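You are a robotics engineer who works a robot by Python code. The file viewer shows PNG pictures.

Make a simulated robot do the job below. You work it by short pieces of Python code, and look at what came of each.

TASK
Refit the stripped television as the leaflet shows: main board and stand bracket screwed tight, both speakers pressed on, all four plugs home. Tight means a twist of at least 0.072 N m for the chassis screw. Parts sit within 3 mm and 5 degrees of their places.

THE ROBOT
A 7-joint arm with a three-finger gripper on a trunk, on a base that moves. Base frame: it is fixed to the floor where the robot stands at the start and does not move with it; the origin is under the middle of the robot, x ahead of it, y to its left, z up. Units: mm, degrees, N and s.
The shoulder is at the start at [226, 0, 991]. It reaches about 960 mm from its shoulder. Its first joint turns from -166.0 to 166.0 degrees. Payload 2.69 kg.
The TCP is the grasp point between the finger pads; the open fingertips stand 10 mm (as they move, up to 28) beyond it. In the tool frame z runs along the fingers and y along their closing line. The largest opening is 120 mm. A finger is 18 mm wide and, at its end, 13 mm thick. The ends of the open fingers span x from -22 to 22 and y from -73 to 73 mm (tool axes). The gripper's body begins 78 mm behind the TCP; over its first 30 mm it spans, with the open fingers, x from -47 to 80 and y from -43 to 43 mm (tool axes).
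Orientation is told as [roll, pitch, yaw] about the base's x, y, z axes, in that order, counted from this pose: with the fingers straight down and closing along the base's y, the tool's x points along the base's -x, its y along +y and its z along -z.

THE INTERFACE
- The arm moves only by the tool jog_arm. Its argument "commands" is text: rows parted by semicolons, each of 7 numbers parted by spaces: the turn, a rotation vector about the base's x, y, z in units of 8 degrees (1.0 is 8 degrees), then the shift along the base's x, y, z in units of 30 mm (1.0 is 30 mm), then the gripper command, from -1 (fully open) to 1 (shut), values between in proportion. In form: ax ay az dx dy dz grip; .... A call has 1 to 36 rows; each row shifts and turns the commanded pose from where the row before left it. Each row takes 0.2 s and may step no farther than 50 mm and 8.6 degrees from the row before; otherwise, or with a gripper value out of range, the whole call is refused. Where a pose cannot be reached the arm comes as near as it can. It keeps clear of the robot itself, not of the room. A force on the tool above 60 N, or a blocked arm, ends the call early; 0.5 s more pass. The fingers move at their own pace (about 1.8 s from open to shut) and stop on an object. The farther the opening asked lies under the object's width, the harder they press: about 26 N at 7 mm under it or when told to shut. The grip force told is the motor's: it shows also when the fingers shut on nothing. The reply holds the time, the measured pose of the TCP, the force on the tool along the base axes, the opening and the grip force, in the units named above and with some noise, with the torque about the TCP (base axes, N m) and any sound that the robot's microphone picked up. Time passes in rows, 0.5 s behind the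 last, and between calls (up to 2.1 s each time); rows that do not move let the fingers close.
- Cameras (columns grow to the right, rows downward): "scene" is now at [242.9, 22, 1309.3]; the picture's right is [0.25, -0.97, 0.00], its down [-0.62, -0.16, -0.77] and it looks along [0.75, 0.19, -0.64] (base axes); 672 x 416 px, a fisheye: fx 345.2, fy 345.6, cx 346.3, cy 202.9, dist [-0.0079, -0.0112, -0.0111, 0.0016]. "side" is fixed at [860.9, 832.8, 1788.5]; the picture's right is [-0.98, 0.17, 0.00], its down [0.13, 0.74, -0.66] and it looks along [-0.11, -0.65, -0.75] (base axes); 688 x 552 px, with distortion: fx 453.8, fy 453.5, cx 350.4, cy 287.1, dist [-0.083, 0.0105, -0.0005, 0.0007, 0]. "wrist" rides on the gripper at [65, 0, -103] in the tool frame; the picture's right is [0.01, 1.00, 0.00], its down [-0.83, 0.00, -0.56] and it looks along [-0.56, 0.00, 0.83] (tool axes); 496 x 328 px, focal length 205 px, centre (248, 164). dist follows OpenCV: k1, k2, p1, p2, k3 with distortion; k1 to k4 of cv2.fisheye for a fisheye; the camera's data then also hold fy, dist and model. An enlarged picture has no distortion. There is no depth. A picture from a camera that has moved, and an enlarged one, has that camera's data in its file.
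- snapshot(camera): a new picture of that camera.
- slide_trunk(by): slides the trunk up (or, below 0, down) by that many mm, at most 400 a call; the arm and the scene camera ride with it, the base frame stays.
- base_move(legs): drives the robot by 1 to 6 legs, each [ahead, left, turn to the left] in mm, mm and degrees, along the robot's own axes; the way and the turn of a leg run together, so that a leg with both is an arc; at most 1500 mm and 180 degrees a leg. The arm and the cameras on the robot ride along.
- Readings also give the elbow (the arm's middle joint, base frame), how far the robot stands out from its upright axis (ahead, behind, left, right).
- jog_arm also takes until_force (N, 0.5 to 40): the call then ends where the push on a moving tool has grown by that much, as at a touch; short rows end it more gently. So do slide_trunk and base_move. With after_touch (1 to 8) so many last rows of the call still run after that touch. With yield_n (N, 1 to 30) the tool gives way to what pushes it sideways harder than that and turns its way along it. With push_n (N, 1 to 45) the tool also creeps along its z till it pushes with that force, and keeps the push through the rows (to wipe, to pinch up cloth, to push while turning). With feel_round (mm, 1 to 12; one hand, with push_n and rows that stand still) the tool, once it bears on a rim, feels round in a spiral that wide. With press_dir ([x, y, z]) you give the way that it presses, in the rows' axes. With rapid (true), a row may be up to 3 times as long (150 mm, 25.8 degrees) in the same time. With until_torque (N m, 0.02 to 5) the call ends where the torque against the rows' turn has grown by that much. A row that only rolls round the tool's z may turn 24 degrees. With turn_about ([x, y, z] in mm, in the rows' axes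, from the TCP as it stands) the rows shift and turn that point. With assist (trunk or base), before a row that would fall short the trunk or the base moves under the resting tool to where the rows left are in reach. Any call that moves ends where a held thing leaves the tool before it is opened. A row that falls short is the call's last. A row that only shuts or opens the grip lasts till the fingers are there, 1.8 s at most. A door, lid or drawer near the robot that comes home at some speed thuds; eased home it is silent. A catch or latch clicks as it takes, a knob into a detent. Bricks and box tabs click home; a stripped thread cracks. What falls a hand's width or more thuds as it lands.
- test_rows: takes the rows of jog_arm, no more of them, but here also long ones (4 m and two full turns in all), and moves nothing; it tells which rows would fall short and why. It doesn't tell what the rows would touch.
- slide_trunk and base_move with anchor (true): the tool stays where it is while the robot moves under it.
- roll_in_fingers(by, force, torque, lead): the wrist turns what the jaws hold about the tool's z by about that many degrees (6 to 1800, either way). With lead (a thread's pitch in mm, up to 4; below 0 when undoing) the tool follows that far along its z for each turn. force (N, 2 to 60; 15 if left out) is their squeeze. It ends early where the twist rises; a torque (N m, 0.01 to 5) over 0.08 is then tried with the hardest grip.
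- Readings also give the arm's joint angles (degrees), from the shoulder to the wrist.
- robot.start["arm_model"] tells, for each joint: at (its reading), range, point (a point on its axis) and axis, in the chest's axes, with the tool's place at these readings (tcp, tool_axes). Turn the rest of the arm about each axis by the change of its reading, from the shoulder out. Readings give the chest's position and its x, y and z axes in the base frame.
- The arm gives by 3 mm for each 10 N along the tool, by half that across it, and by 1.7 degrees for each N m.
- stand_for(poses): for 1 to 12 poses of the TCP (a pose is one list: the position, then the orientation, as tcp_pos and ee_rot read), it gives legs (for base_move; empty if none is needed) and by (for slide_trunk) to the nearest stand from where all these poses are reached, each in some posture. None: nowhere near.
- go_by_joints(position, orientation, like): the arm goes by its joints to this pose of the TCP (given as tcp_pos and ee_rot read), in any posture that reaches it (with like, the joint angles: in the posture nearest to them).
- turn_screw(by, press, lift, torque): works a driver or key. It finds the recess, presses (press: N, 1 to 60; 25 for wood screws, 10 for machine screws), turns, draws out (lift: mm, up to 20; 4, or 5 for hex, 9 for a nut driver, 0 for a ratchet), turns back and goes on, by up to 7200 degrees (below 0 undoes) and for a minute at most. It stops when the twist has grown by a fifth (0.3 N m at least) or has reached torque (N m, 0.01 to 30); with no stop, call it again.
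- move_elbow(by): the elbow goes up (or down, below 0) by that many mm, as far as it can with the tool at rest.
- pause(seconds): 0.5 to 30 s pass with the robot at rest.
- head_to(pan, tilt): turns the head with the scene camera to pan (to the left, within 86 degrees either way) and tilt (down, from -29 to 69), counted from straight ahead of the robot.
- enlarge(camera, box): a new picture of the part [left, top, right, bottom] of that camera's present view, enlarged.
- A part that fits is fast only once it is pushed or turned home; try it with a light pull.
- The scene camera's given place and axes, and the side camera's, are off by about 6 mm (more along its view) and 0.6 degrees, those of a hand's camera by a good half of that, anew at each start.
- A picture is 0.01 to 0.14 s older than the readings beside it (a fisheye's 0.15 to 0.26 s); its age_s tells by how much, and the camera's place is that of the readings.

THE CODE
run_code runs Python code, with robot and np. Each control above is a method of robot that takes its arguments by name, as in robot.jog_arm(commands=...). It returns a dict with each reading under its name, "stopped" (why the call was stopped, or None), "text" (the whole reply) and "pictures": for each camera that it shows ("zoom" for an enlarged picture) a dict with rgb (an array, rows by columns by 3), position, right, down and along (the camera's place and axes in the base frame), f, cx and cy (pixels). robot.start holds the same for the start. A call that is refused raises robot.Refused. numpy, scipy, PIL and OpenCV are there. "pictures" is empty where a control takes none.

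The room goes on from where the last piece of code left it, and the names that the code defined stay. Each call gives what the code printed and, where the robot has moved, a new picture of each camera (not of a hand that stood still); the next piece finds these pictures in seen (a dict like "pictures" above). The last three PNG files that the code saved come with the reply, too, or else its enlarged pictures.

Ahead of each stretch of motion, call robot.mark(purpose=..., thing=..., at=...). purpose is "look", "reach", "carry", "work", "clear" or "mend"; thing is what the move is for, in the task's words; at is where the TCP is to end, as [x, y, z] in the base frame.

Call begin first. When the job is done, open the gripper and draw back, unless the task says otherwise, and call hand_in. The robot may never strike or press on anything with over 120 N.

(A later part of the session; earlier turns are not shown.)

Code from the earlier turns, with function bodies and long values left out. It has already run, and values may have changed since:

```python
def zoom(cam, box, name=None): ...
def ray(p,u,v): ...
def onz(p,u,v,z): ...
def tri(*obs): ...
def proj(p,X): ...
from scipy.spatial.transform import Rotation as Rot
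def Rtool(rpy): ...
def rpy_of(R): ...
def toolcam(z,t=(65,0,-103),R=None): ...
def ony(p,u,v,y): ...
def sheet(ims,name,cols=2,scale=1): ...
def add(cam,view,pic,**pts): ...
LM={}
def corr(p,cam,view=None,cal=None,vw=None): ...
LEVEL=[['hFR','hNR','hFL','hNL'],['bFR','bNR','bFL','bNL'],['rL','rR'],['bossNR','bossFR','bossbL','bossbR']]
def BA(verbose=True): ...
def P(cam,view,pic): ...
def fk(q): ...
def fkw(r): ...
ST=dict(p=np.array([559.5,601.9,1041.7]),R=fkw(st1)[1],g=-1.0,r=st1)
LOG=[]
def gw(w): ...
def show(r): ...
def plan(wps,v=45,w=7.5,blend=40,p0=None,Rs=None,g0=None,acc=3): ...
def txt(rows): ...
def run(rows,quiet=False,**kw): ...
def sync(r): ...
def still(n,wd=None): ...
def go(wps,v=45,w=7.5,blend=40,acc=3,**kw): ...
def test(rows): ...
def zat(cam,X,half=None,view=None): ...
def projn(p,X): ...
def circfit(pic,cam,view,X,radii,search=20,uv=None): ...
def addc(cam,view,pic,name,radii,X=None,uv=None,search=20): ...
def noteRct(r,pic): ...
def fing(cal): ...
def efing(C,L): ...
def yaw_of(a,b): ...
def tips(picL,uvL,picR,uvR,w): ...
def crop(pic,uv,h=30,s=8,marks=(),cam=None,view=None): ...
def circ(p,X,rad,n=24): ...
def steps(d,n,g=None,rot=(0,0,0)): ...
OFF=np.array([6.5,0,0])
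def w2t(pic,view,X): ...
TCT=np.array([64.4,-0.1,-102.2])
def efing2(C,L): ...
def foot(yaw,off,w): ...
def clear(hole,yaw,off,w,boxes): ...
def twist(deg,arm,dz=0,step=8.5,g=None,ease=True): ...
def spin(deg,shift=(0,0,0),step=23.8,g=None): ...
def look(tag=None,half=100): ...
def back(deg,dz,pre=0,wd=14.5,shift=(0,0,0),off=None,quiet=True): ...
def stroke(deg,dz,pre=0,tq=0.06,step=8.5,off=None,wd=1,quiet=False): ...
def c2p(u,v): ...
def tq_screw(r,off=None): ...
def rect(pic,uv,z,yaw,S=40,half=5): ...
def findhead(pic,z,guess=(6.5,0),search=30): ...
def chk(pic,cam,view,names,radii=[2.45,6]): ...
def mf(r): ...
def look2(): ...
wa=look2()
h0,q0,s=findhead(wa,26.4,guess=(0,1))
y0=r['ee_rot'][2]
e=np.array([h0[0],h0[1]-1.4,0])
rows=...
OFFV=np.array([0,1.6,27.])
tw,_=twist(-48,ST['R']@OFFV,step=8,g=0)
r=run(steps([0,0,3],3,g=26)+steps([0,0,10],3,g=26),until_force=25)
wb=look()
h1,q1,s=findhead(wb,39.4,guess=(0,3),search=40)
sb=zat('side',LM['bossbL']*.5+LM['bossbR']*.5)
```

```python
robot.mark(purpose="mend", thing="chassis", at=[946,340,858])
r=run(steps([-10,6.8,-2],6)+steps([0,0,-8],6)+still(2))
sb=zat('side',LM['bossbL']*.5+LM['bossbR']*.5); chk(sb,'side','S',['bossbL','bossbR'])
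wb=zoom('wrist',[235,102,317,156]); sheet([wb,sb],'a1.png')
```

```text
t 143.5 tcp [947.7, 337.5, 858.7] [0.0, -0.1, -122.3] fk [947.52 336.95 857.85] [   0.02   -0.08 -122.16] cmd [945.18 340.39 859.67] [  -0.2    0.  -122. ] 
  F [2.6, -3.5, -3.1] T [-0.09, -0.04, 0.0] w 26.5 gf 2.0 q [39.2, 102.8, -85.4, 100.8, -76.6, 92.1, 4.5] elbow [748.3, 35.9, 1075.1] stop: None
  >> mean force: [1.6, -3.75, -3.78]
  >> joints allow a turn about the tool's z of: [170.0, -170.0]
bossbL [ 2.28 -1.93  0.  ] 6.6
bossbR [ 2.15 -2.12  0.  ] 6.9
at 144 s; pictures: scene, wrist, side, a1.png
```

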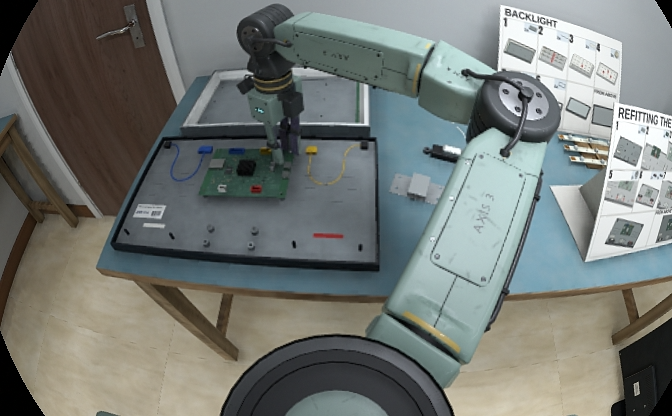

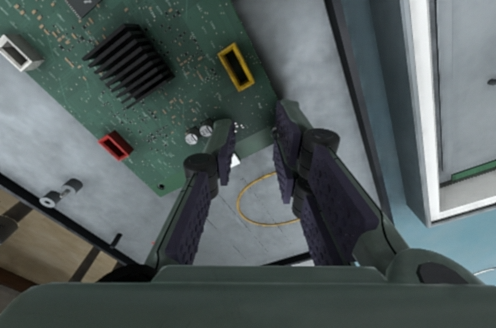

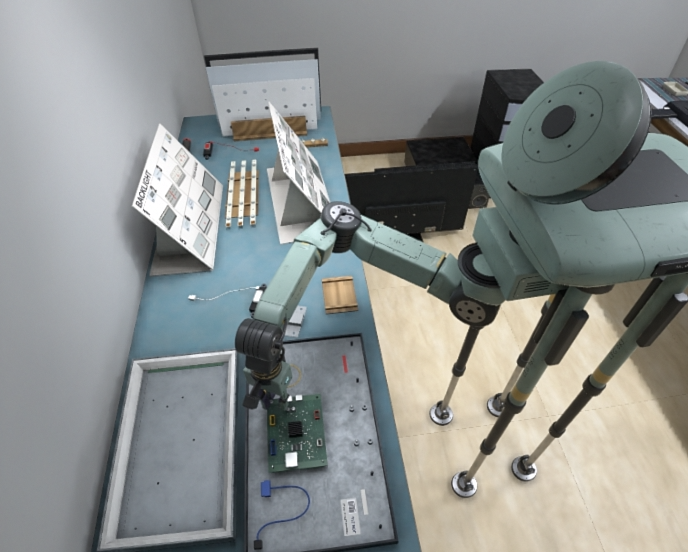

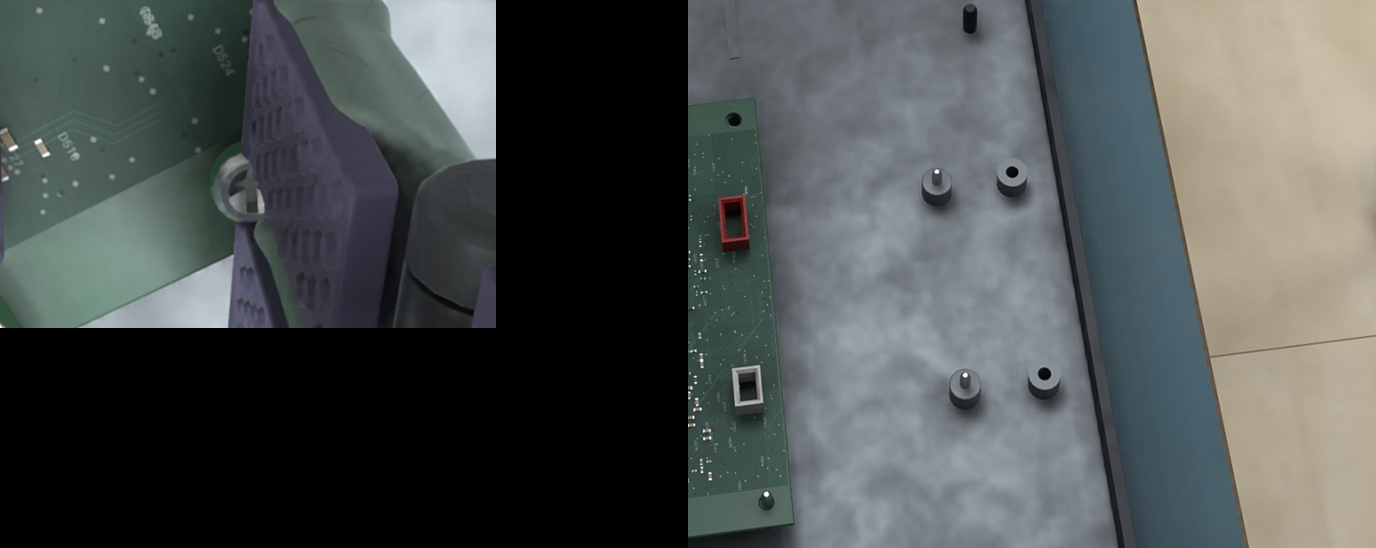

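```python
robot.mark(purpose="mend", thing="chassis screw", at=[950,342,862])
pre=steps(ST['R']@np.array([0,-2.0,0])+[0,0,1.5],2)
tw,_=twist(-24,ST['R']@np.array([0,15.5,27]),step=2,dz=1.0)
r=run(pre+tw+still(2),until_torque=0.25)
wb=zoom('wrist',[235,102,317,156]); sheet([wb],'a1.png',cols=1)
sb=zat('side',LM['bossbL']*.5+LM['bossbR']*.5); chk(sb,'side','S',['bossbL','bossbR'])
```

```text
t 146.8 tcp [948.6, 344.7, 862.4] [0.0, 0.0, -146.2] fk [948.83 344.79 862.58] [   0.01   -0.   -146.25] cmd [947.94 346.06 862.18] [  -0.2    0.  -146. ] 
  F [-1.1, -0.7, -0.1] T [0.0, -0.03, -0.03] w 26.2 gf 0.1 q [38.2, 105.0, -86.9, 99.9, -74.7, 90.4, 28.4] elbow [751.0, 42.6, 1086.1] stop: None
  >> mean force: [0.23, 0.04, -0.12]
  >> joints allow a turn about the tool's z of: [150.0, -200.0]
bossbL [ 2.28 -1.93  0.  ] 6.7
bossbR [ 2.15 -2.12  0.  ] 6.9
at 147 s; pictures: scene, wrist, side, a1.png
```

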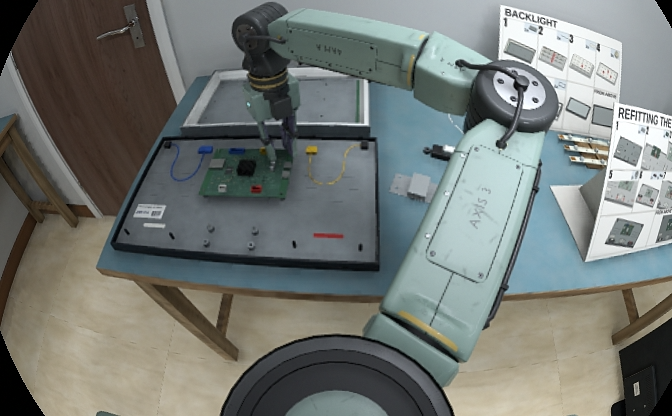

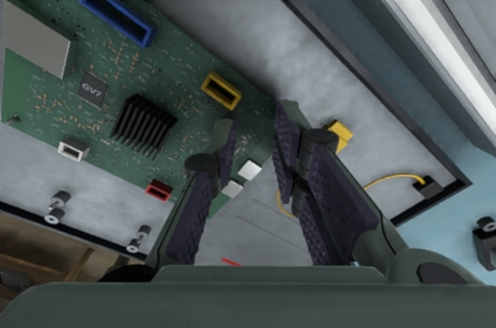

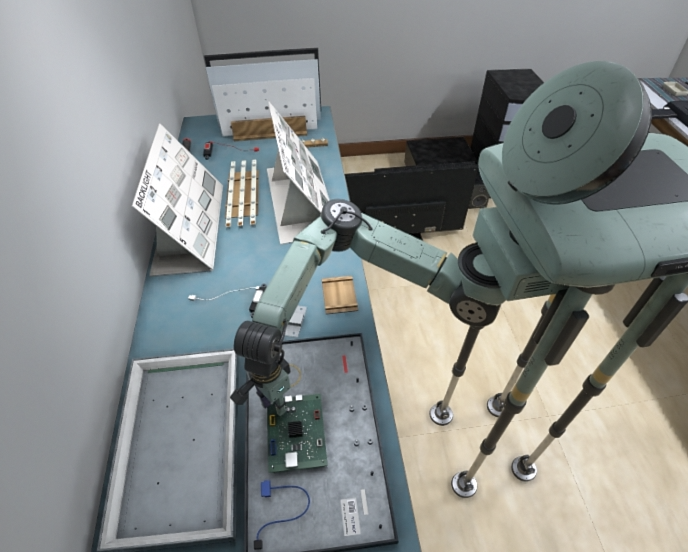

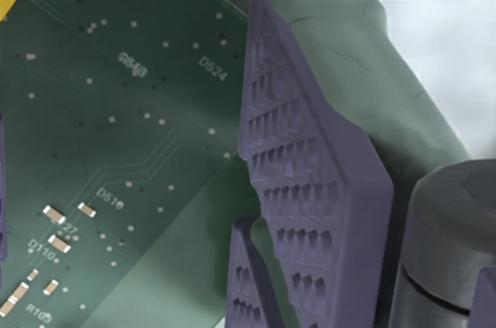

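```python
sync(ST['r']); ST['p']=np.array([948.7,344.9,862.4])
Rg=Rtool([0,0,-58]); hov=LM['s2']-Rg@OFF+[0,0,24.7+12]
robot.mark(purpose="reach", thing="chassis screw", at=[float(hov[0]),float(hov[1]),float(hov[2]-12)])
r=go([(ST['p']+[0,0,35],None,None),([hov[0],hov[1]+8,890],Rg,17),(hov,None,None)],v=40,w=8.3,blend=25)
def headw(pic,view,name,search=25):
    q,s=circfit(pic,'wrist',view,LM[name],[2.85,3.68],search=search); return q,s
wa=look(); zt=w2t(wa,None,LM['s2'])[2]; zt2=np.mean([r['tcp_pos'][2],fkw(r)[0][2],ST['p'][2]])-LM['s2'][2]
h0,q0,s=findhead(wa,(zt+2*zt2)/3); print(zt,zt2,h0,s); pt=corr(toolcam(wa,TCT),'wrist')
sb=zat('side',LM['bossbL']*.5+LM['bossbR']*.5); sc=zat('side',LM['bossFR']*.5+LM['bossNR']*.5,half=(32,26))
cc=zat('scene',LM['bossFR']*.5+LM['bossNR']*.5,half=(32,32))
sheet([crop(wa,(245,150),h=100,s=3,marks=[circ(pt,h0,3.68)]),sc,cc],'a1.png',cols=3)
```

```text
t 150.3 tcp [879.1, -58.4, 854.6] [0.1, -0.1, -58.0] fk [878.81 -57.82 853.79] [ -0.04  -0.12 -58.01] cmd [879.49 -58.05 853.64] [  0.   0. -58.] 
  F [0.0, 0.0, 0.2] T [0.0, -0.02, 0.0] w 16.9 gf 0.0 q [84.3, 96.9, -81.6, 99.3, -81.9, 97.1, -106.0] elbow [527.3, -123.0, 1036.8] stop: None
  >> joints allow a turn about the tool's z of: [240.0, -60.0]
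37.97390054001022 37.073119145789065 [ 5.19  0.29 37.37] 4.112150601432369
at 150 s; pictures: scene, wrist, side
```

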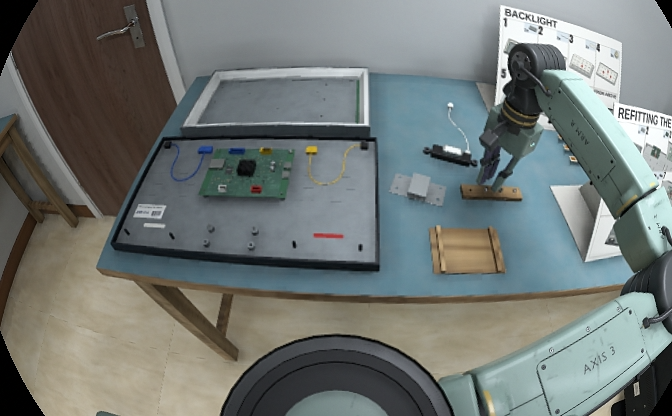

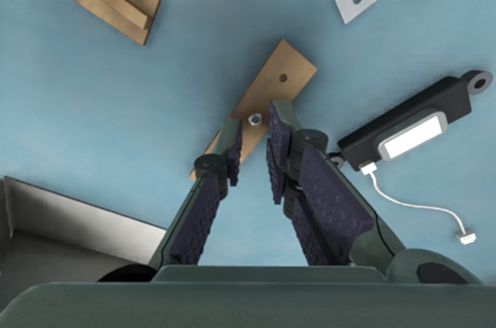

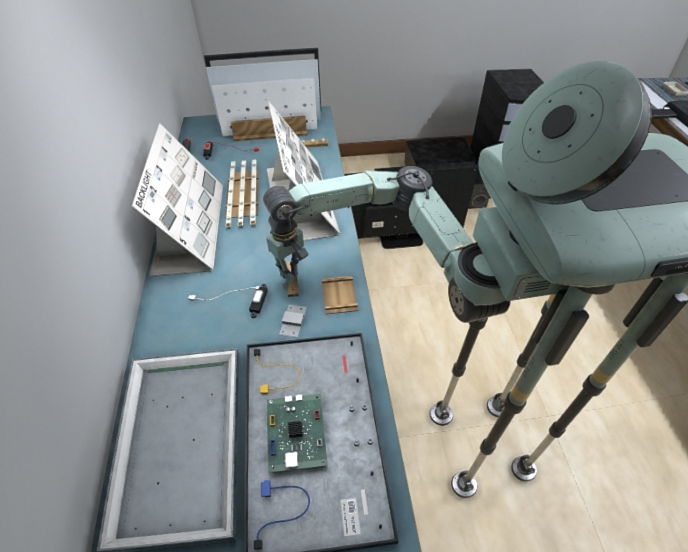

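View /workdir/runs/start0/a1.png

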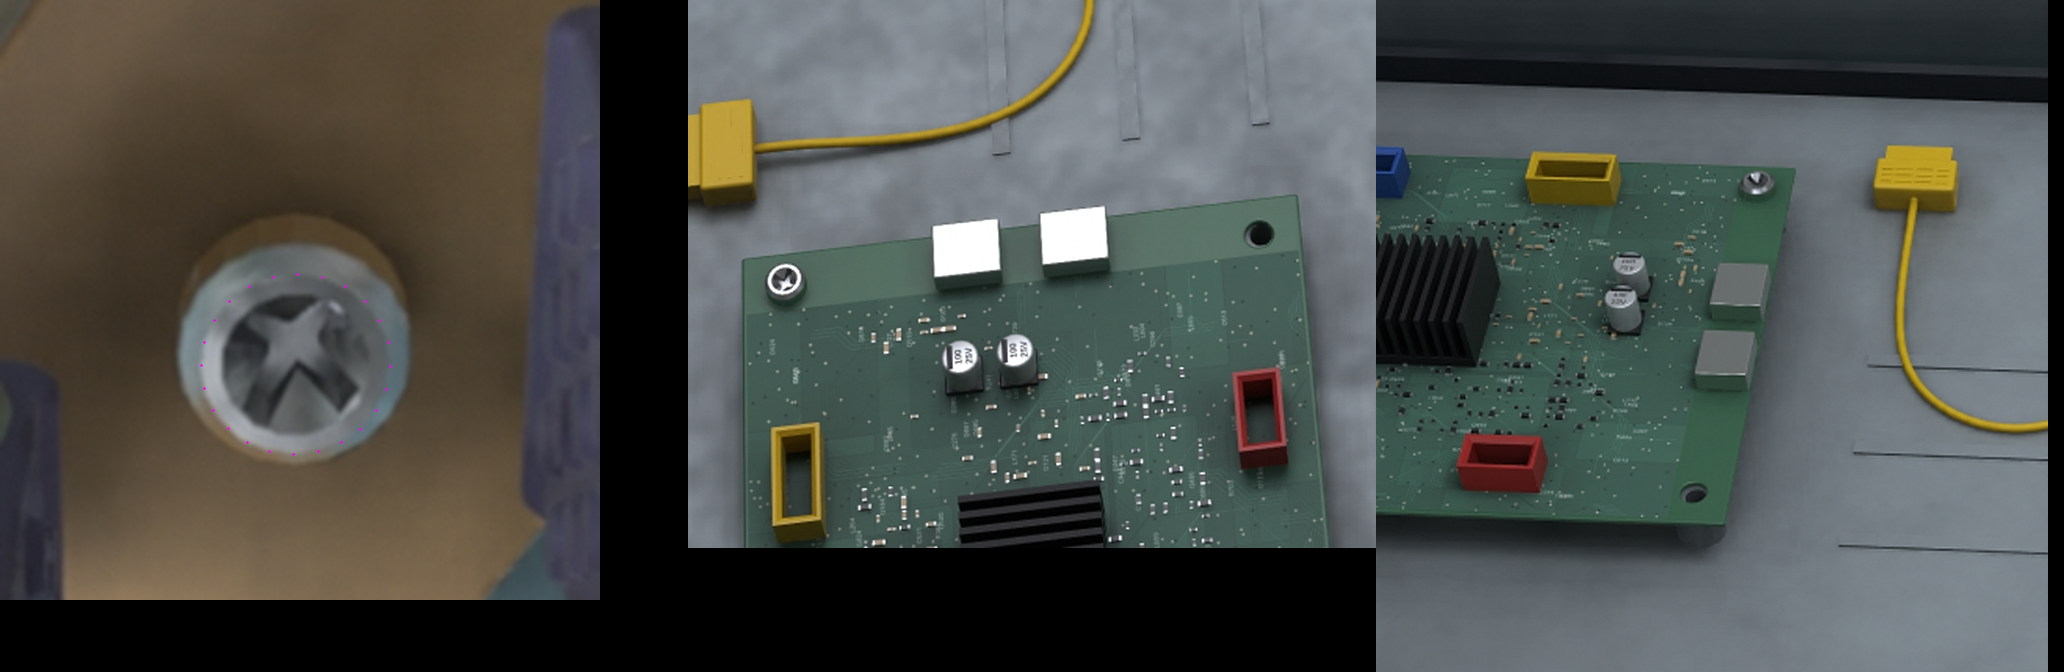

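```python
# chassis pose update from the fixed side camera
def chassis_update(pairs):
    A=[];B=[]
    for pic,n,rad,dz in pairs:
        X=CH[n]+[0,0,dz]; q,s=circfit(pic,'side','S',X,rad,search=16); Y=onz(corr(pic,'side','S'),*q,X[2]); A.append(LM[n][:2]);B.append(Y[:2]); print(n,Y[:2]-LM[n][:2],round(s,1))
    A=np.array(A);B=np.array(B);a=A-A.mean(0);b=B-B.mean(0)
    t=np.arctan2((a[:,0]*b[:,1]-a[:,1]*b[:,0]).sum(),(a*b).sum()); Rz=Rot.from_euler('z',t).as_matrix()
    global TCH
    TCH=lambda X:Rz@(np.array(X)-np.r_[A.mean(0),0])+np.r_[B.mean(0),0]
    for n in CH: CH[n]=TCH(LM[n])
    print('turn',np.degrees(t))
CH={n:LM[n]+[2.2,-2.1,0] for n in LEVEL[3]}
chassis_update([(sb,'bossbL',[2.45,6],0),(sb,'bossbR',[2.45,6],0),(sc,'bossFR',[2.85,3.68],5.2)])
d=ST['R']@(h0-np.array([6.4,0,24.7])); print(d)
r=run(steps([d[0],d[1],-3],1)+steps([0,0,d[2]+3],3)+still(1),until_force=4)
wa=look(); h0,q0,s=findhead(wa,24.7); print(h0,s)
e=np.array([h0[0]-6.4,h0[1],0]); assert np.linalg.norm(e)<2.5 and not r['stopped']
r=run((steps(ST['R']@e,1) if (abs(e[1])>0.35 or abs(e[0])>0.9) else [])+still(1,1))
wb=look(); h1,q1,s=findhead(wb,24.7); print(h1,s)
sheet([crop(w,(245,170),h=100,s=3) for w in (wa,wb)],'a1.png')
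```

```text
bossbL [ 2.24 -1.93] 6.6
bossbR [ 2.11 -2.1 ] 6.9
bossFR [ 1.91 -2.82] 9.9
turn -0.20106774961493493
[  0.89  -0.87 -12.67]
t 151.4 tcp [879.5, -59.4, 840.3] [0.0, -0.2, -58.0] fk [879.66 -58.94 841.05] [ -0.08  -0.15 -57.96] cmd [880.38 -58.93 840.96] [  0.   0. -58.] 
  F [0.0, 1.0, -0.3] T [-0.01, -0.02, 0.01] w 16.9 gf 0.1 q [84.3, 96.0, -82.7, 99.5, -83.0, 96.2, -106.1] elbow [527.5, -123.6, 1034.5] stop: None
  >> joints allow a turn about the tool's z of: [280.0, -60.0]
[ 6.37  0.23 24.7 ] 4.287835614551524
t 152.4 tcp [879.9, -58.1, 841.2] [0.0, -0.2, -58.0] fk [879.77 -57.7  840.91] [ -0.02  -0.19 -57.96] cmd [880.38 -58.93 840.96] [  0.   0. -58.] 
  F [0.4, 0.2, -0.5] T [-0.01, 0.02, -0.01] w 9.4 gf 26.0 q [84.3, 96.0, -82.7, 99.7, -83.0, 96.1, -105.9] elbow [527.5, -123.6, 1034.5] stop: None
  >> mean force: [-0.2, 0.05, -0.29]
  >> joints allow a turn about the tool's z of: [280.0, -60.0]
[ 5.43 -0.04 24.7 ] 3.674950238438811
at 152 s; pictures: scene, wrist, side, a1.png
```

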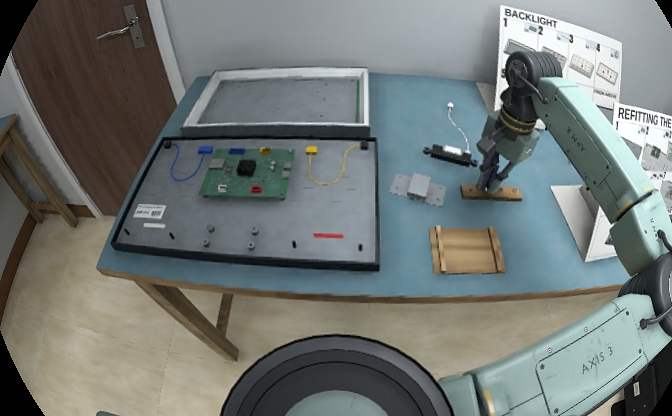

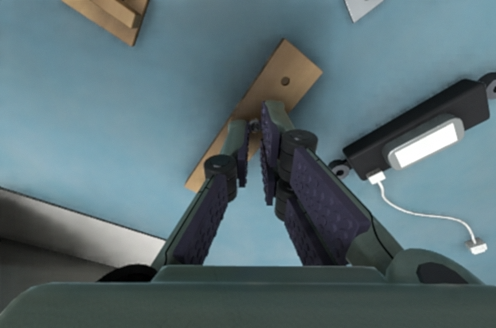

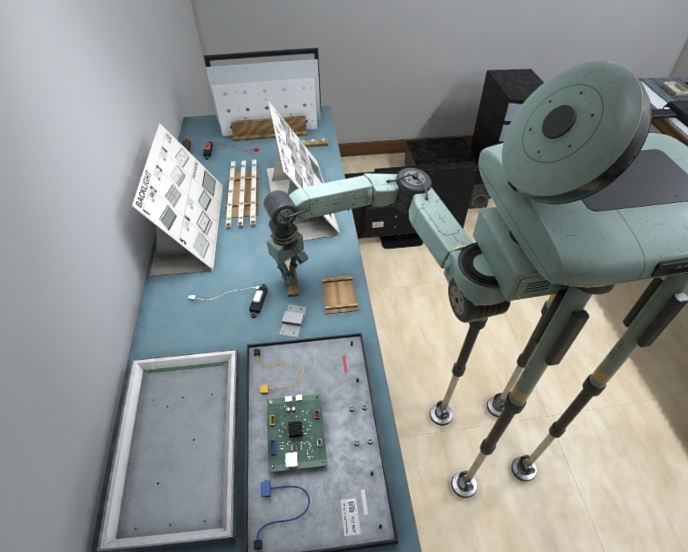

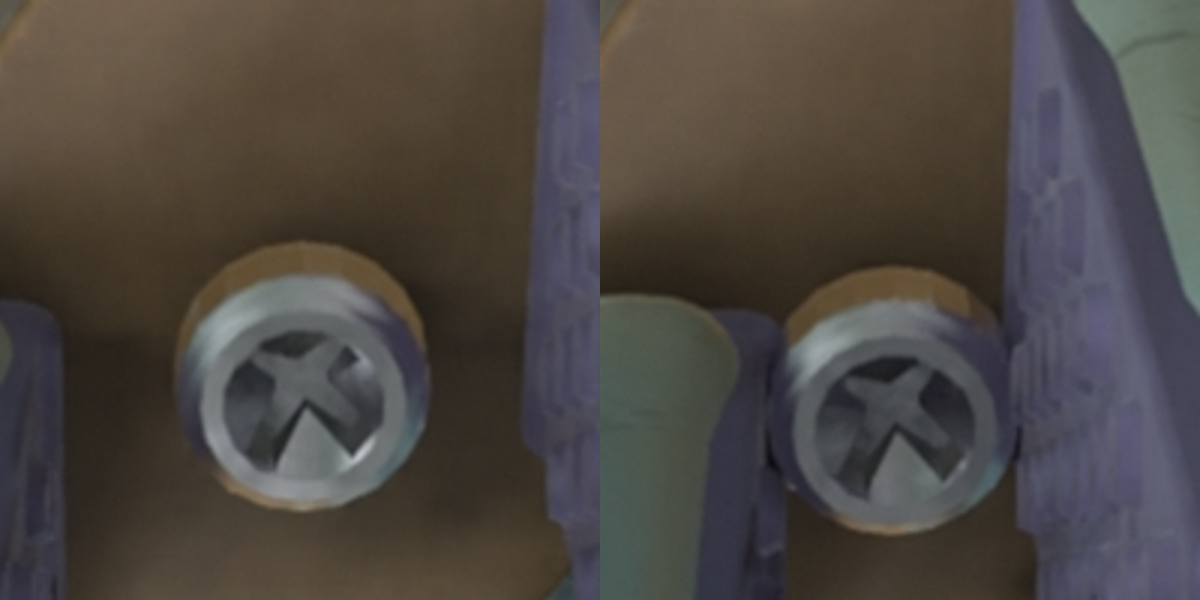

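```python
hov=CH['bossNR']-ST['R']@np.array([5.6,0,0]); hov[2]=872
robot.mark(purpose="carry", thing="chassis screw", at=[float(hov[0]),float(hov[1]),858])
wp=[(ST['p']+[0,0,45],None,None),([hov[0],hov[1],892],None,None),(hov,None,None)]
r=run(steps([0,0,8],2)+plan(wp,v=36,blend=22,p0=ST['p']+[0,0,8]))
wa=look(); pt=corr(toolcam(wa,TCT),'wrist'); h0,q0,s=findhead(wa,24.5); print(h0,s)
def tcpz(r): return np.mean([r['tcp_pos'][2],fkw(r)[0][2],ST['p'][2]])
zb=tcpz(r)-825.1
def findhole(pic,z,guess=(6,0),radii=(2.55,),search=30):
    pt=toolcam(pic,TCT); pt['rgb']=pic['rgb']
    q,s=circfit(pt,'wrist',None,[guess[0],guess[1],z],list(radii),search=search)
    return onz(corr(pt,'wrist'),*q,z),q,s
H,qh,s=findhole(wa,zb); print(zb,H,s)
sheet([crop(wa,(245,170),h=80,s=5,marks=[circ(pt,h0,3.68),circ(pt,h0+[0,0,11.2],2.5),circ(pt,H,2.55)]),crop(wa,(245,170),h=80,s=5)],'a1.png')
```

```text
t 156.2 tcp [858.4, 331.4, 871.5] [0.0, -0.2, -58.0] fk [858.06 330.56 871.1 ] [ -0.09  -0.24 -57.99] cmd [857.43 329.53 872.  ] [  0.   0. -58.] 
  F [0.8, 0.1, 0.3] T [-0.03, 0.02, -0.01] w 9.4 gf 26.1 q [47.5, 106.7, -81.6, 118.2, -71.5, 89.5, -50.2] elbow [714.8, 1.1, 1099.9] stop: None
  >> joints allow a turn about the tool's z of: [230.0, -120.0]
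[ 5.55 -0.05 24.5 ] 7.1552033808622975
46.43264431184275 [ 4.03 -1.62 46.43] 3.338551116935083
at 156 s; pictures: scene, wrist, side, a1.png
```

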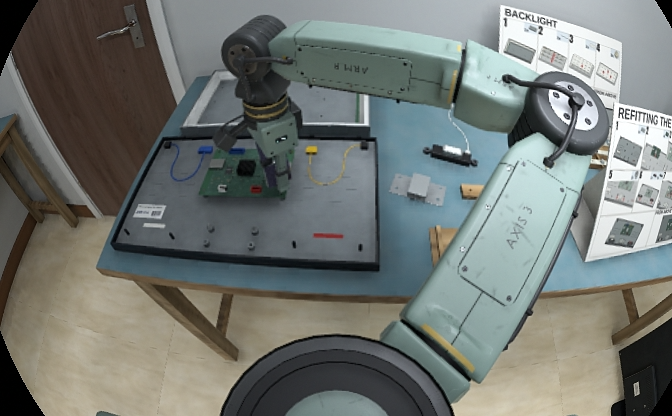

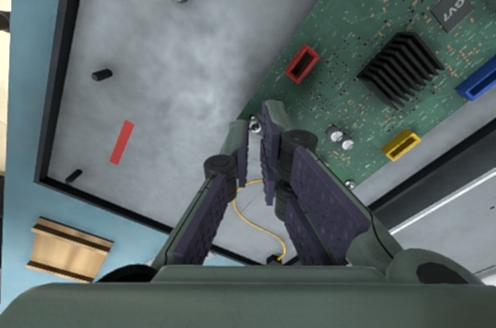

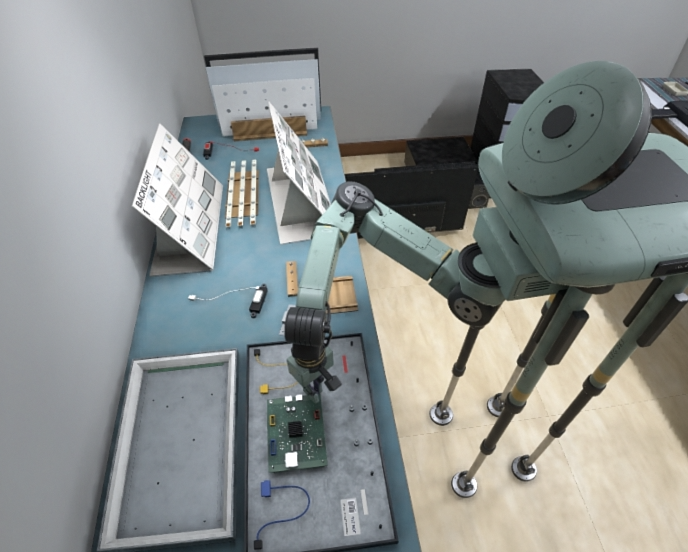

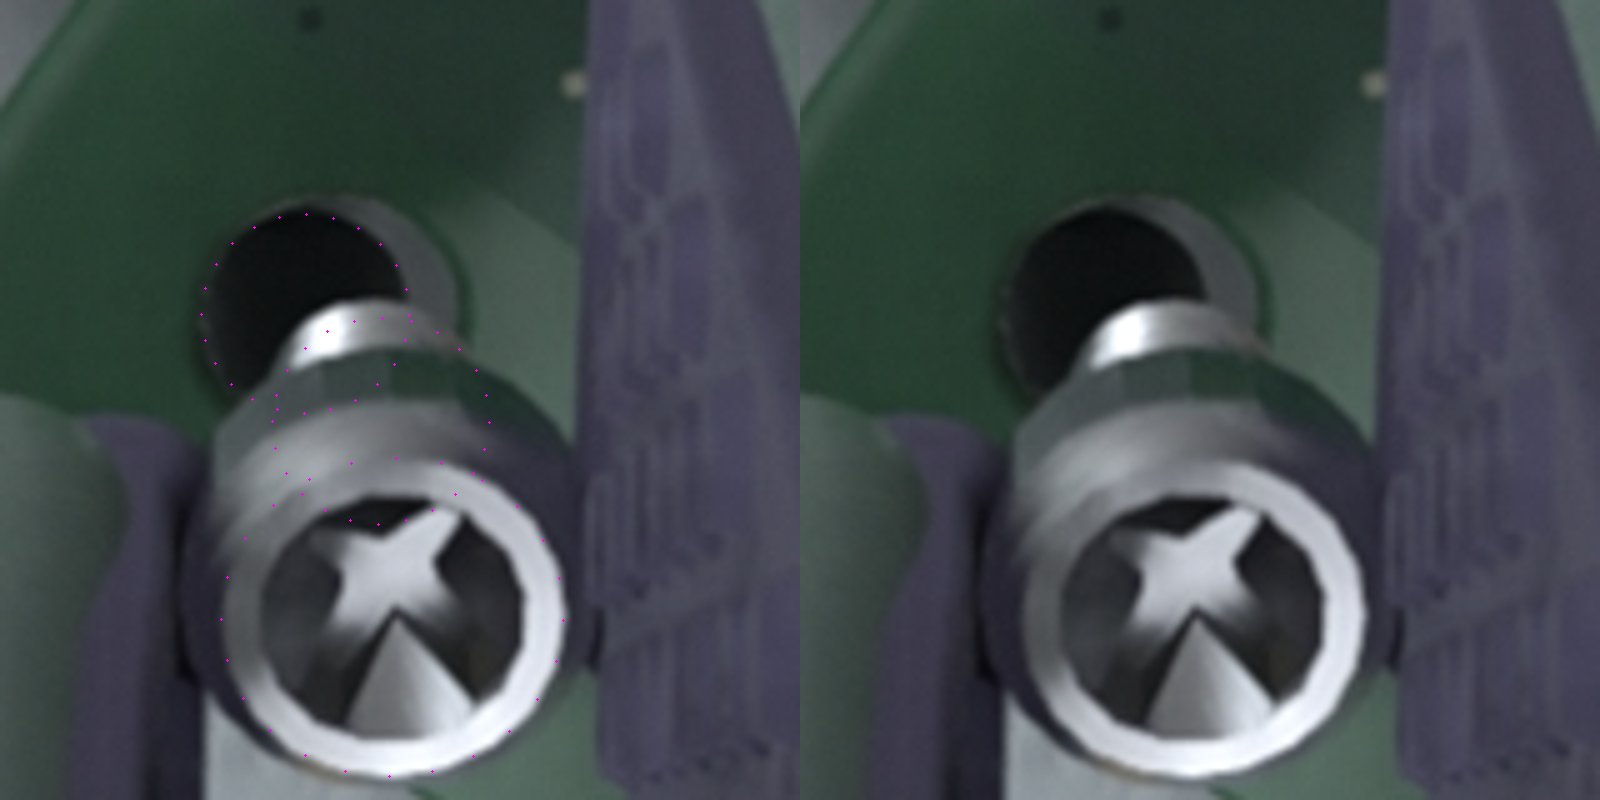

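```python
d=ST['R']@np.array([4.15-5.95,-1.45+0.2,0])
r=run(steps(d+[0,0,-6],2)+steps([0,0,-9.5],9),until_force=2.5)
wb=look(); h0,q0,s=findhead(wb,24.5); print(h0,s)
sheet([crop(wb,(245,170),h=80,s=5)],'a1.png',cols=1)
```

```text
t 158.8 tcp [858.4, 328.4, 858.3] [0.0, -0.2, -58.0] fk [857.41 329.36 858.85] [ -0.06  -0.18 -57.97] cmd [857.33 327.34 856.5 ] [  0.   0. -58.] 
  F [0.0, 0.3, -0.4] T [0.02, 0.0, 0.01] w 8.6 gf 25.3 q [47.7, 105.9, -82.9, 119.0, -72.8, 88.5, -50.0] elbow [712.4, -2.0, 1094.3] stop: stopped in row 10: the force on the tool changed by as much as was asked; the commanded pose now lies on the row's line, as far along as the tool got
  >> joints allow a turn about the tool's z of: [230.0, -120.0]
  >> stopped in row 10: the force on the tool changed by as much as was asked; the commanded pose now lies on the row's line, as far along as the tool got
[ 5.85 -0.08 24.5 ] 7.213023186742671
at 159 s; pictures: scene, wrist, side, a1.png
```

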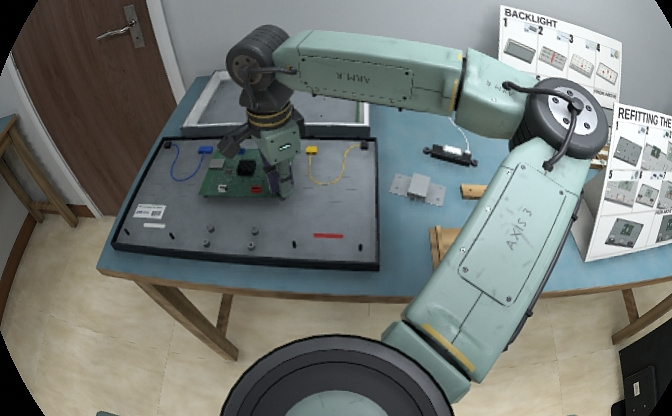

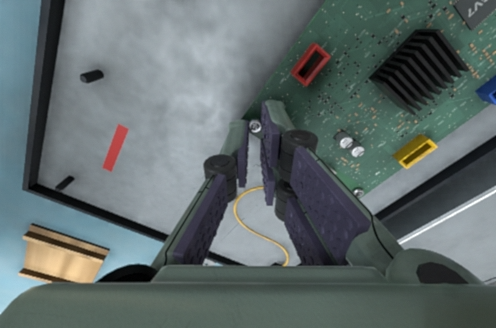

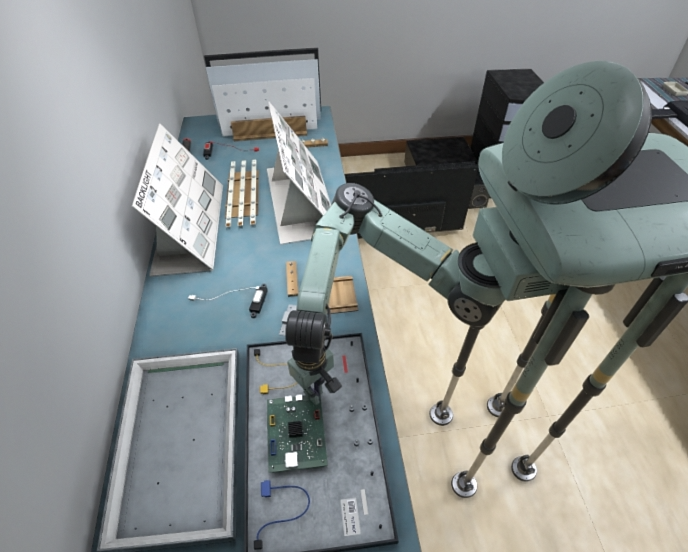

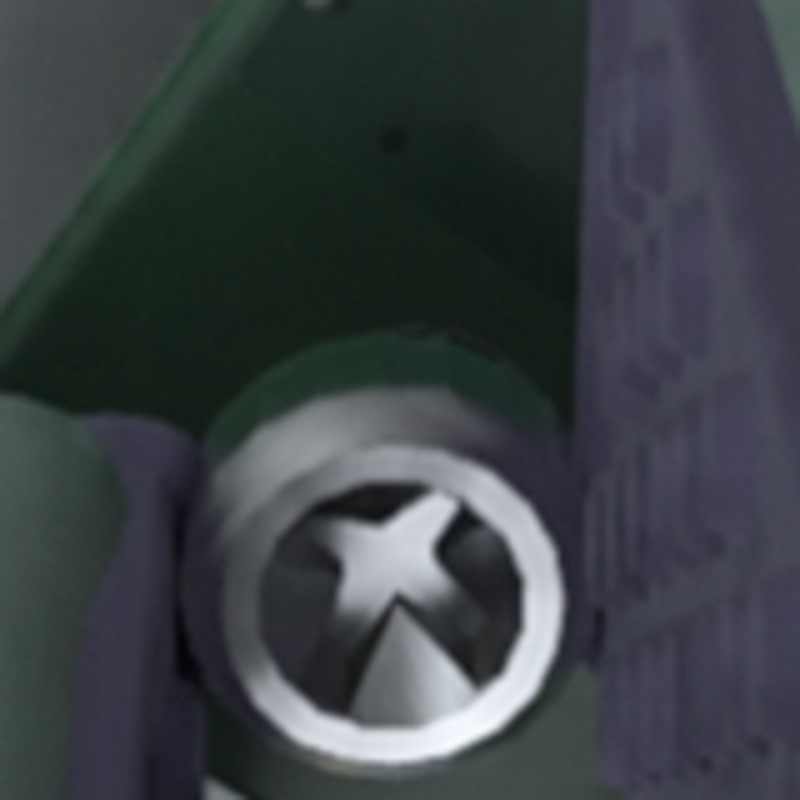

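```python
OFFT=np.array([6.2,0,27.])
def mz(r): return (r['tcp_pos'][2]+fkw(r)[0][2])/2
def stroke2(deg,dz,fix=None,pre=0,tq=0.055,step=8.5,off=None,wd=1):
    off=OFFT if off is None else off
    rows,_=twist(-deg,ST['R']@off,dz=-dz,g=wd,step=step)
    for k in range(3): rows[k][5]-=pre/3/30
    first=(steps(fix,1) if fix is not None else [])+(still(1,wd) if ST['g']!=gw(wd) else [])
    kw=dict(rapid=True) if step>8.6 else {}
    return run(first+rows,until_torque=tq,quiet=True,**kw)
def runin(deg,n,top0,floor,cum,off=None,step=14.4,wd=14.5):
    """n more strokes; top0: head top height at the thread's start; floor: TCP height at which the fingertips touch"""
    off=OFFT if off is None else off; pics=[]; lead=0.8*deg/360
    for i in range(n):
        top=top0-0.8*cum/360; zs=max(top+24.8,floor+0.75+lead)
        r=back(deg,float(np.clip(0.7*(zs-lead-mz(ST['r'])),-0.8,0.8))+lead,wd=wd,off=off)
        wa=look(); h,q,s=findhead(wa,mz(r)-top,guess=off[:2],search=22); e=np.array([h[0]-off[0],h[1],0])
        if np.linalg.norm(e)>2.6: print('off',h); pics+=[wa]; break
        fix=ST['R']@(e*0.8) if (abs(e[0])>0.7 or abs(e[1])>0.6) else None
        y0=r['ee_rot'][2]; r=stroke2(deg,lead,fix=fix,step=step,off=off); wb=look(); pics+=[wa,wb]
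        cum+=(y0-r['ee_rot'][2])%360
        print(i,'head',h,'z',round(mz(r),1),'yaw',r['ee_rot'][2],'F',r['wrist_force'],'T',r['ft_torque'],'w',r['gripper_width'],r['grasp_force'],'cum',round(cum),r['stopped'],[l for l in r['text'].split('\n') if 'sound' in l or 'heard' in l])
        if r['stopped'] or r['gripper_width']<8 or np.linalg.norm(r['wrist_force'])>7: break
    sheet([crop(w,(245,185),h=80,s=2) for w in pics],'a1.png',cols=6)
    return cum
robot.mark(purpose="work", thing="chassis screw", at=[857,330,857])
r=stroke2(215,0.45,pre=1.0); show(r)
cum=runin(215,3,833.5,856.1,215)
```

```text
t 166.1 tcp [853.9, 341.3, 858.8] [-0.3, 0.1, 87.2] fk [854.5  340.59 857.85] [-0.36 -0.07 87.06] cmd [854.99 340.15 857.12] [ 0.  -0.2 87. ] 
  F [-0.8, 3.9, 2.6] T [0.06, 0.0, 0.02] w 8.6 gf 25.8 q [46.9, 111.2, -85.9, 119.3, -69.8, 83.0, 164.9] elbow [712.7, 10.6, 1125.4] stop: None
  >> joints allow a turn about the tool's z of: [10.0, -340.0]
0 head [ 6.14  0.43 24.3 ] z 855.8 yaw 86.8 F [-0.9, 6.0, -0.1] T [0.12, 0.01, 0.0] w 9.3 26.0 cum 430 None []
1 head [ 6.25  0.75 25.19] z 856.7 yaw 87.1 F [-0.3, 5.1, -0.3] T [0.13, 0.02, -0.01] w 8.7 25.5 cum 646 None []
2 head [ 6.28 -0.68 26.63] z 860.1 yaw -90.5 F [-0.8, -1.0, -0.9] T [-0.05, -0.01, -0.01] w 0.0 21.2 cum 678 stopped in row 5: the held thing left the tool; the commanded pose is now the measured one []
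at 188 s; pictures: scene, wrist, side, a1.png
```

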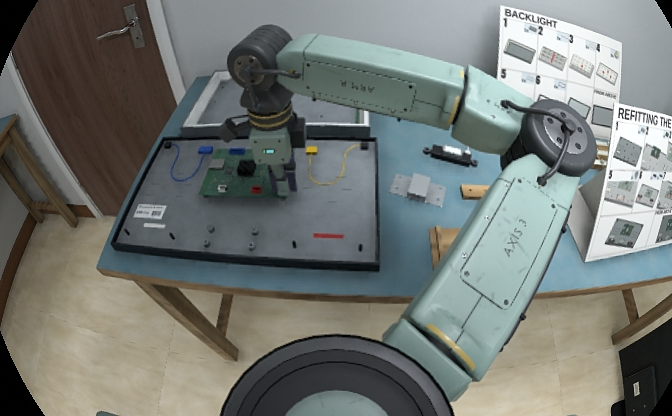

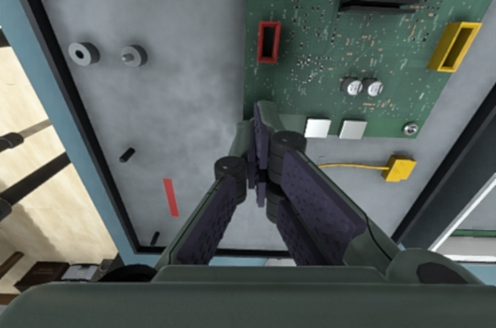

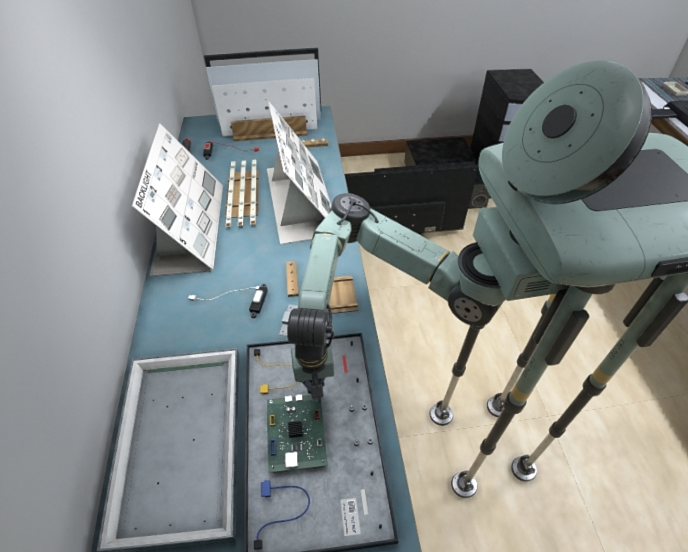

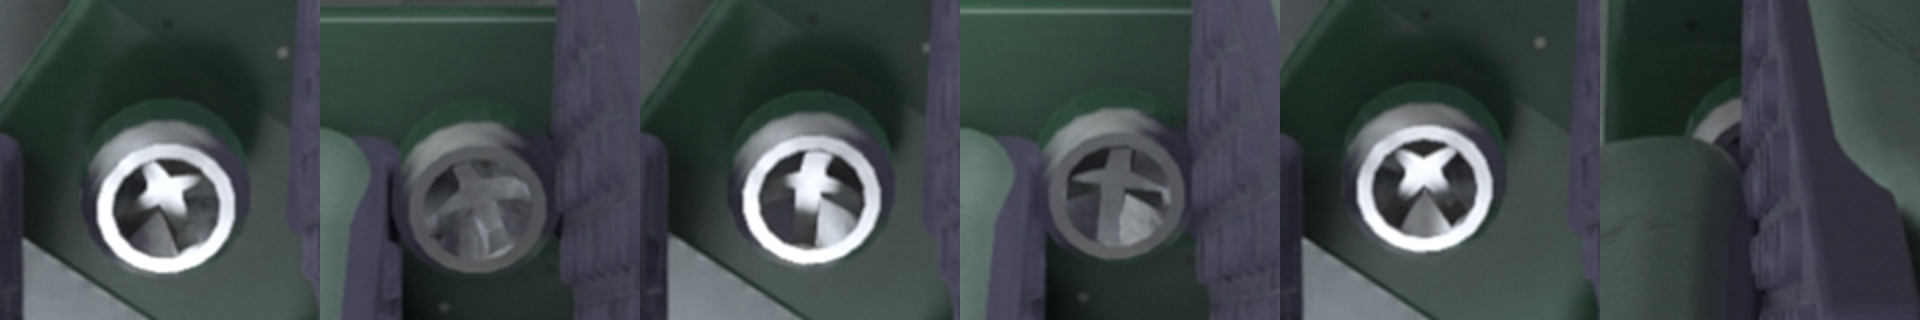

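```python
for p,R,x in LOG[-7:]: print(np.round(p,1),x['tcp_pos'],np.round(fkw(x)[0],1),x['chest position'])
AIM=np.array([6.0,0.0]); OFFT=np.array([6.7,0.1,27.])
def runin(deg,n,top0,zs_list,cum,first=None,off=None,aim=None,step=14.4,wd=14.5):
    """zs_list: start heights (commanded frame) for the strokes"""
    off=OFFT if off is None else off; aim=AIM if aim is None else aim; pics=[]; lead=0.8*deg/360
    for i in range(n):
        top=top0-0.8*cum/360; zs=zs_list[min(i,len(zs_list)-1)]
        r=back(deg if (i or first is None) else first,zs-ST['p'][2],wd=wd,off=off); zf=mz(r)
        wa=look(); h,q,s=findhead(wa,(zf+zs)/2-top,guess=aim,search=22); e=np.array([h[0]-aim[0],h[1]-aim[1],0])
        if np.linalg.norm(e)>2.6 or abs(zf-zs)>1.5: print('off',h,zf); pics+=[wa]; break
        fix=ST['R']@(e*0.7) if (abs(e[0])>0.8 or abs(e[1])>0.8) else None
        y0=r['ee_rot'][2]; r=stroke2(deg,lead,fix=fix,step=step,off=off); wb=look(); pics+=[wa,wb]
        cum+=(y0-r['ee_rot'][2])%360
        print(i,'head',h,'zfree',round(zf,1),'z',round(mz(r),1),'yaw',r['ee_rot'][2],'F',r['wrist_force'],'T',r['ft_torque'],'w',r['gripper_width'],r['grasp_force'],'cum',round(cum),r['stopped'],[l for l in r['text'].split('\n') if 'sound' in l or 'heard' in l])
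        if r['stopped'] or r['gripper_width']<8 or np.linalg.norm(r['wrist_force'])>7: break
    sheet([crop(w,(245,185),h=80,s=2) for w in pics],'a1.png',cols=6)
    return cum
robot.mark(purpose="work", thing="chassis screw", at=[857,330,857])
ST['p'][2]=860.1
r=run(steps([0,0,0.8],1,g=14.5),quiet=True)
cum=runin(215,1,833.5,[857.4],660,first=32.5)
```

```text
[855.  340.2 857.1] [853.9, 341.3, 858.8] [854.5 340.6 857.9] [355.8, 229.7, 991.2]
[857.9 328.9 856.9] [856.2, 328.2, 857.4] [857.3 328.  857.2] [356.0, 229.5, 991.6]
[855.  340.2 856.4] [855.0, 341.1, 856.7] [854.3 340.8 855. ] [356.2, 229.2, 991.0]
[857.9 328.9 857.6] [857.0, 327.4, 858.7] [857.  327.7 856.8] [356.1, 228.9, 990.9]
[855.5 340.5 857.2] [854.1, 340.7, 856.7] [854.5 340.6 856.6] [356.2, 229.2, 991.2]
[858.4 329.2 857.8] [857.7, 329.0, 859.0] [858.5 328.1 858.4] [356.1, 228.9, 990.9]
[855.  340.3 857.3] [853.1, 327.3, 860.8] [853.7 326.7 859.5] [356.1, 228.9, 990.9]
0 head [ 5.96  0.06 25.59] zfree 857.9 z 857.3 yaw 87.1 F [1.2, 0.8, 1.0] T [0.03, 0.02, 0.04] w 9.2 25.7 cum 875 None []
at 194 s; pictures: scene, wrist, side, a1.png
```

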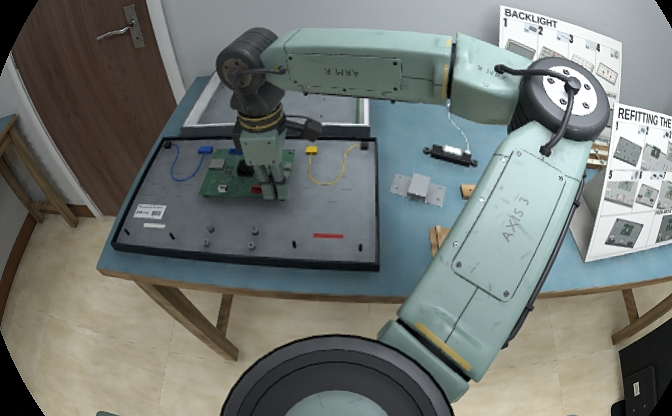

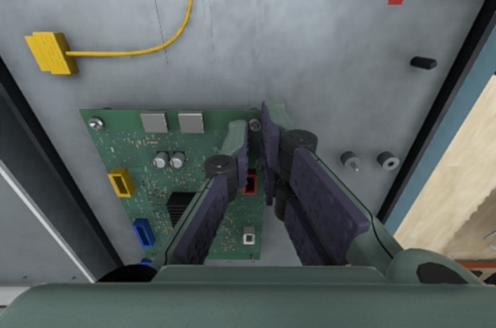

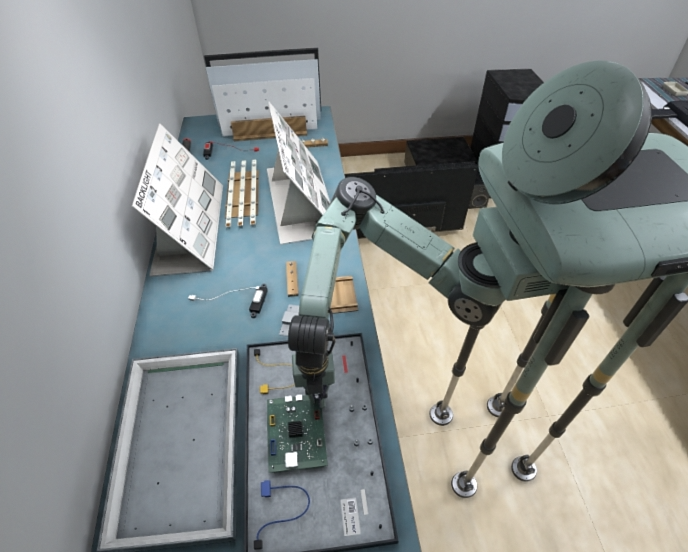

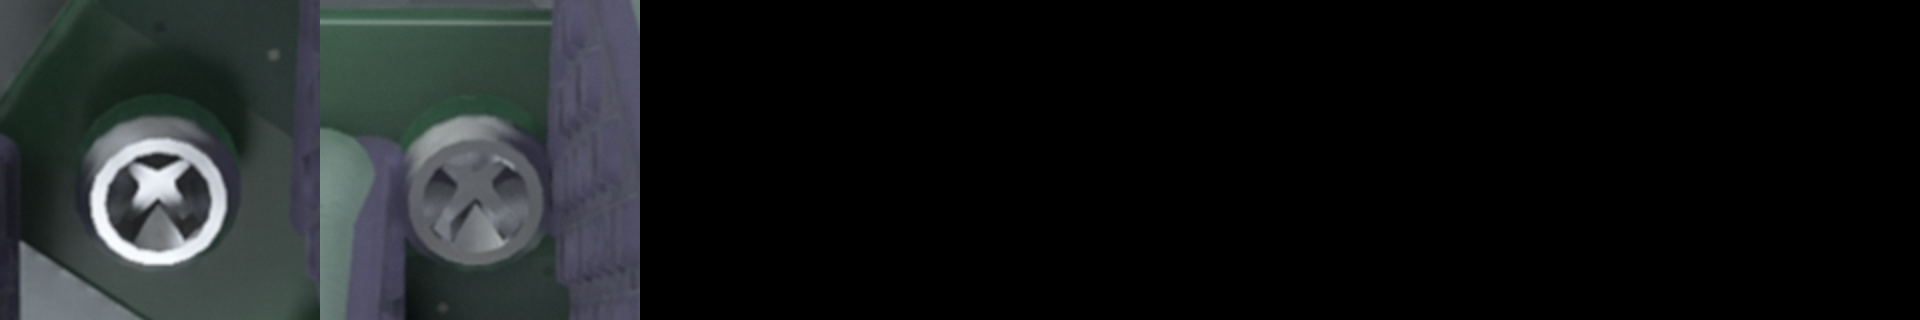

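```python
cum=runin(215,4,833.5,[856.8,856.6,856.5],cum)
```

```text
0 head [ 6.54  0.72 25.87] zfree 858.1 z 858.1 yaw 86.8 F [-0.3, 3.4, -0.3] T [0.04, 0.0, 0.01] w 8.7 26.0 cum 1090 None []
off [ 6.15  0.53 27.01] 859.5653051455347
at 203 s; pictures: scene, wrist, side, a1.png
```

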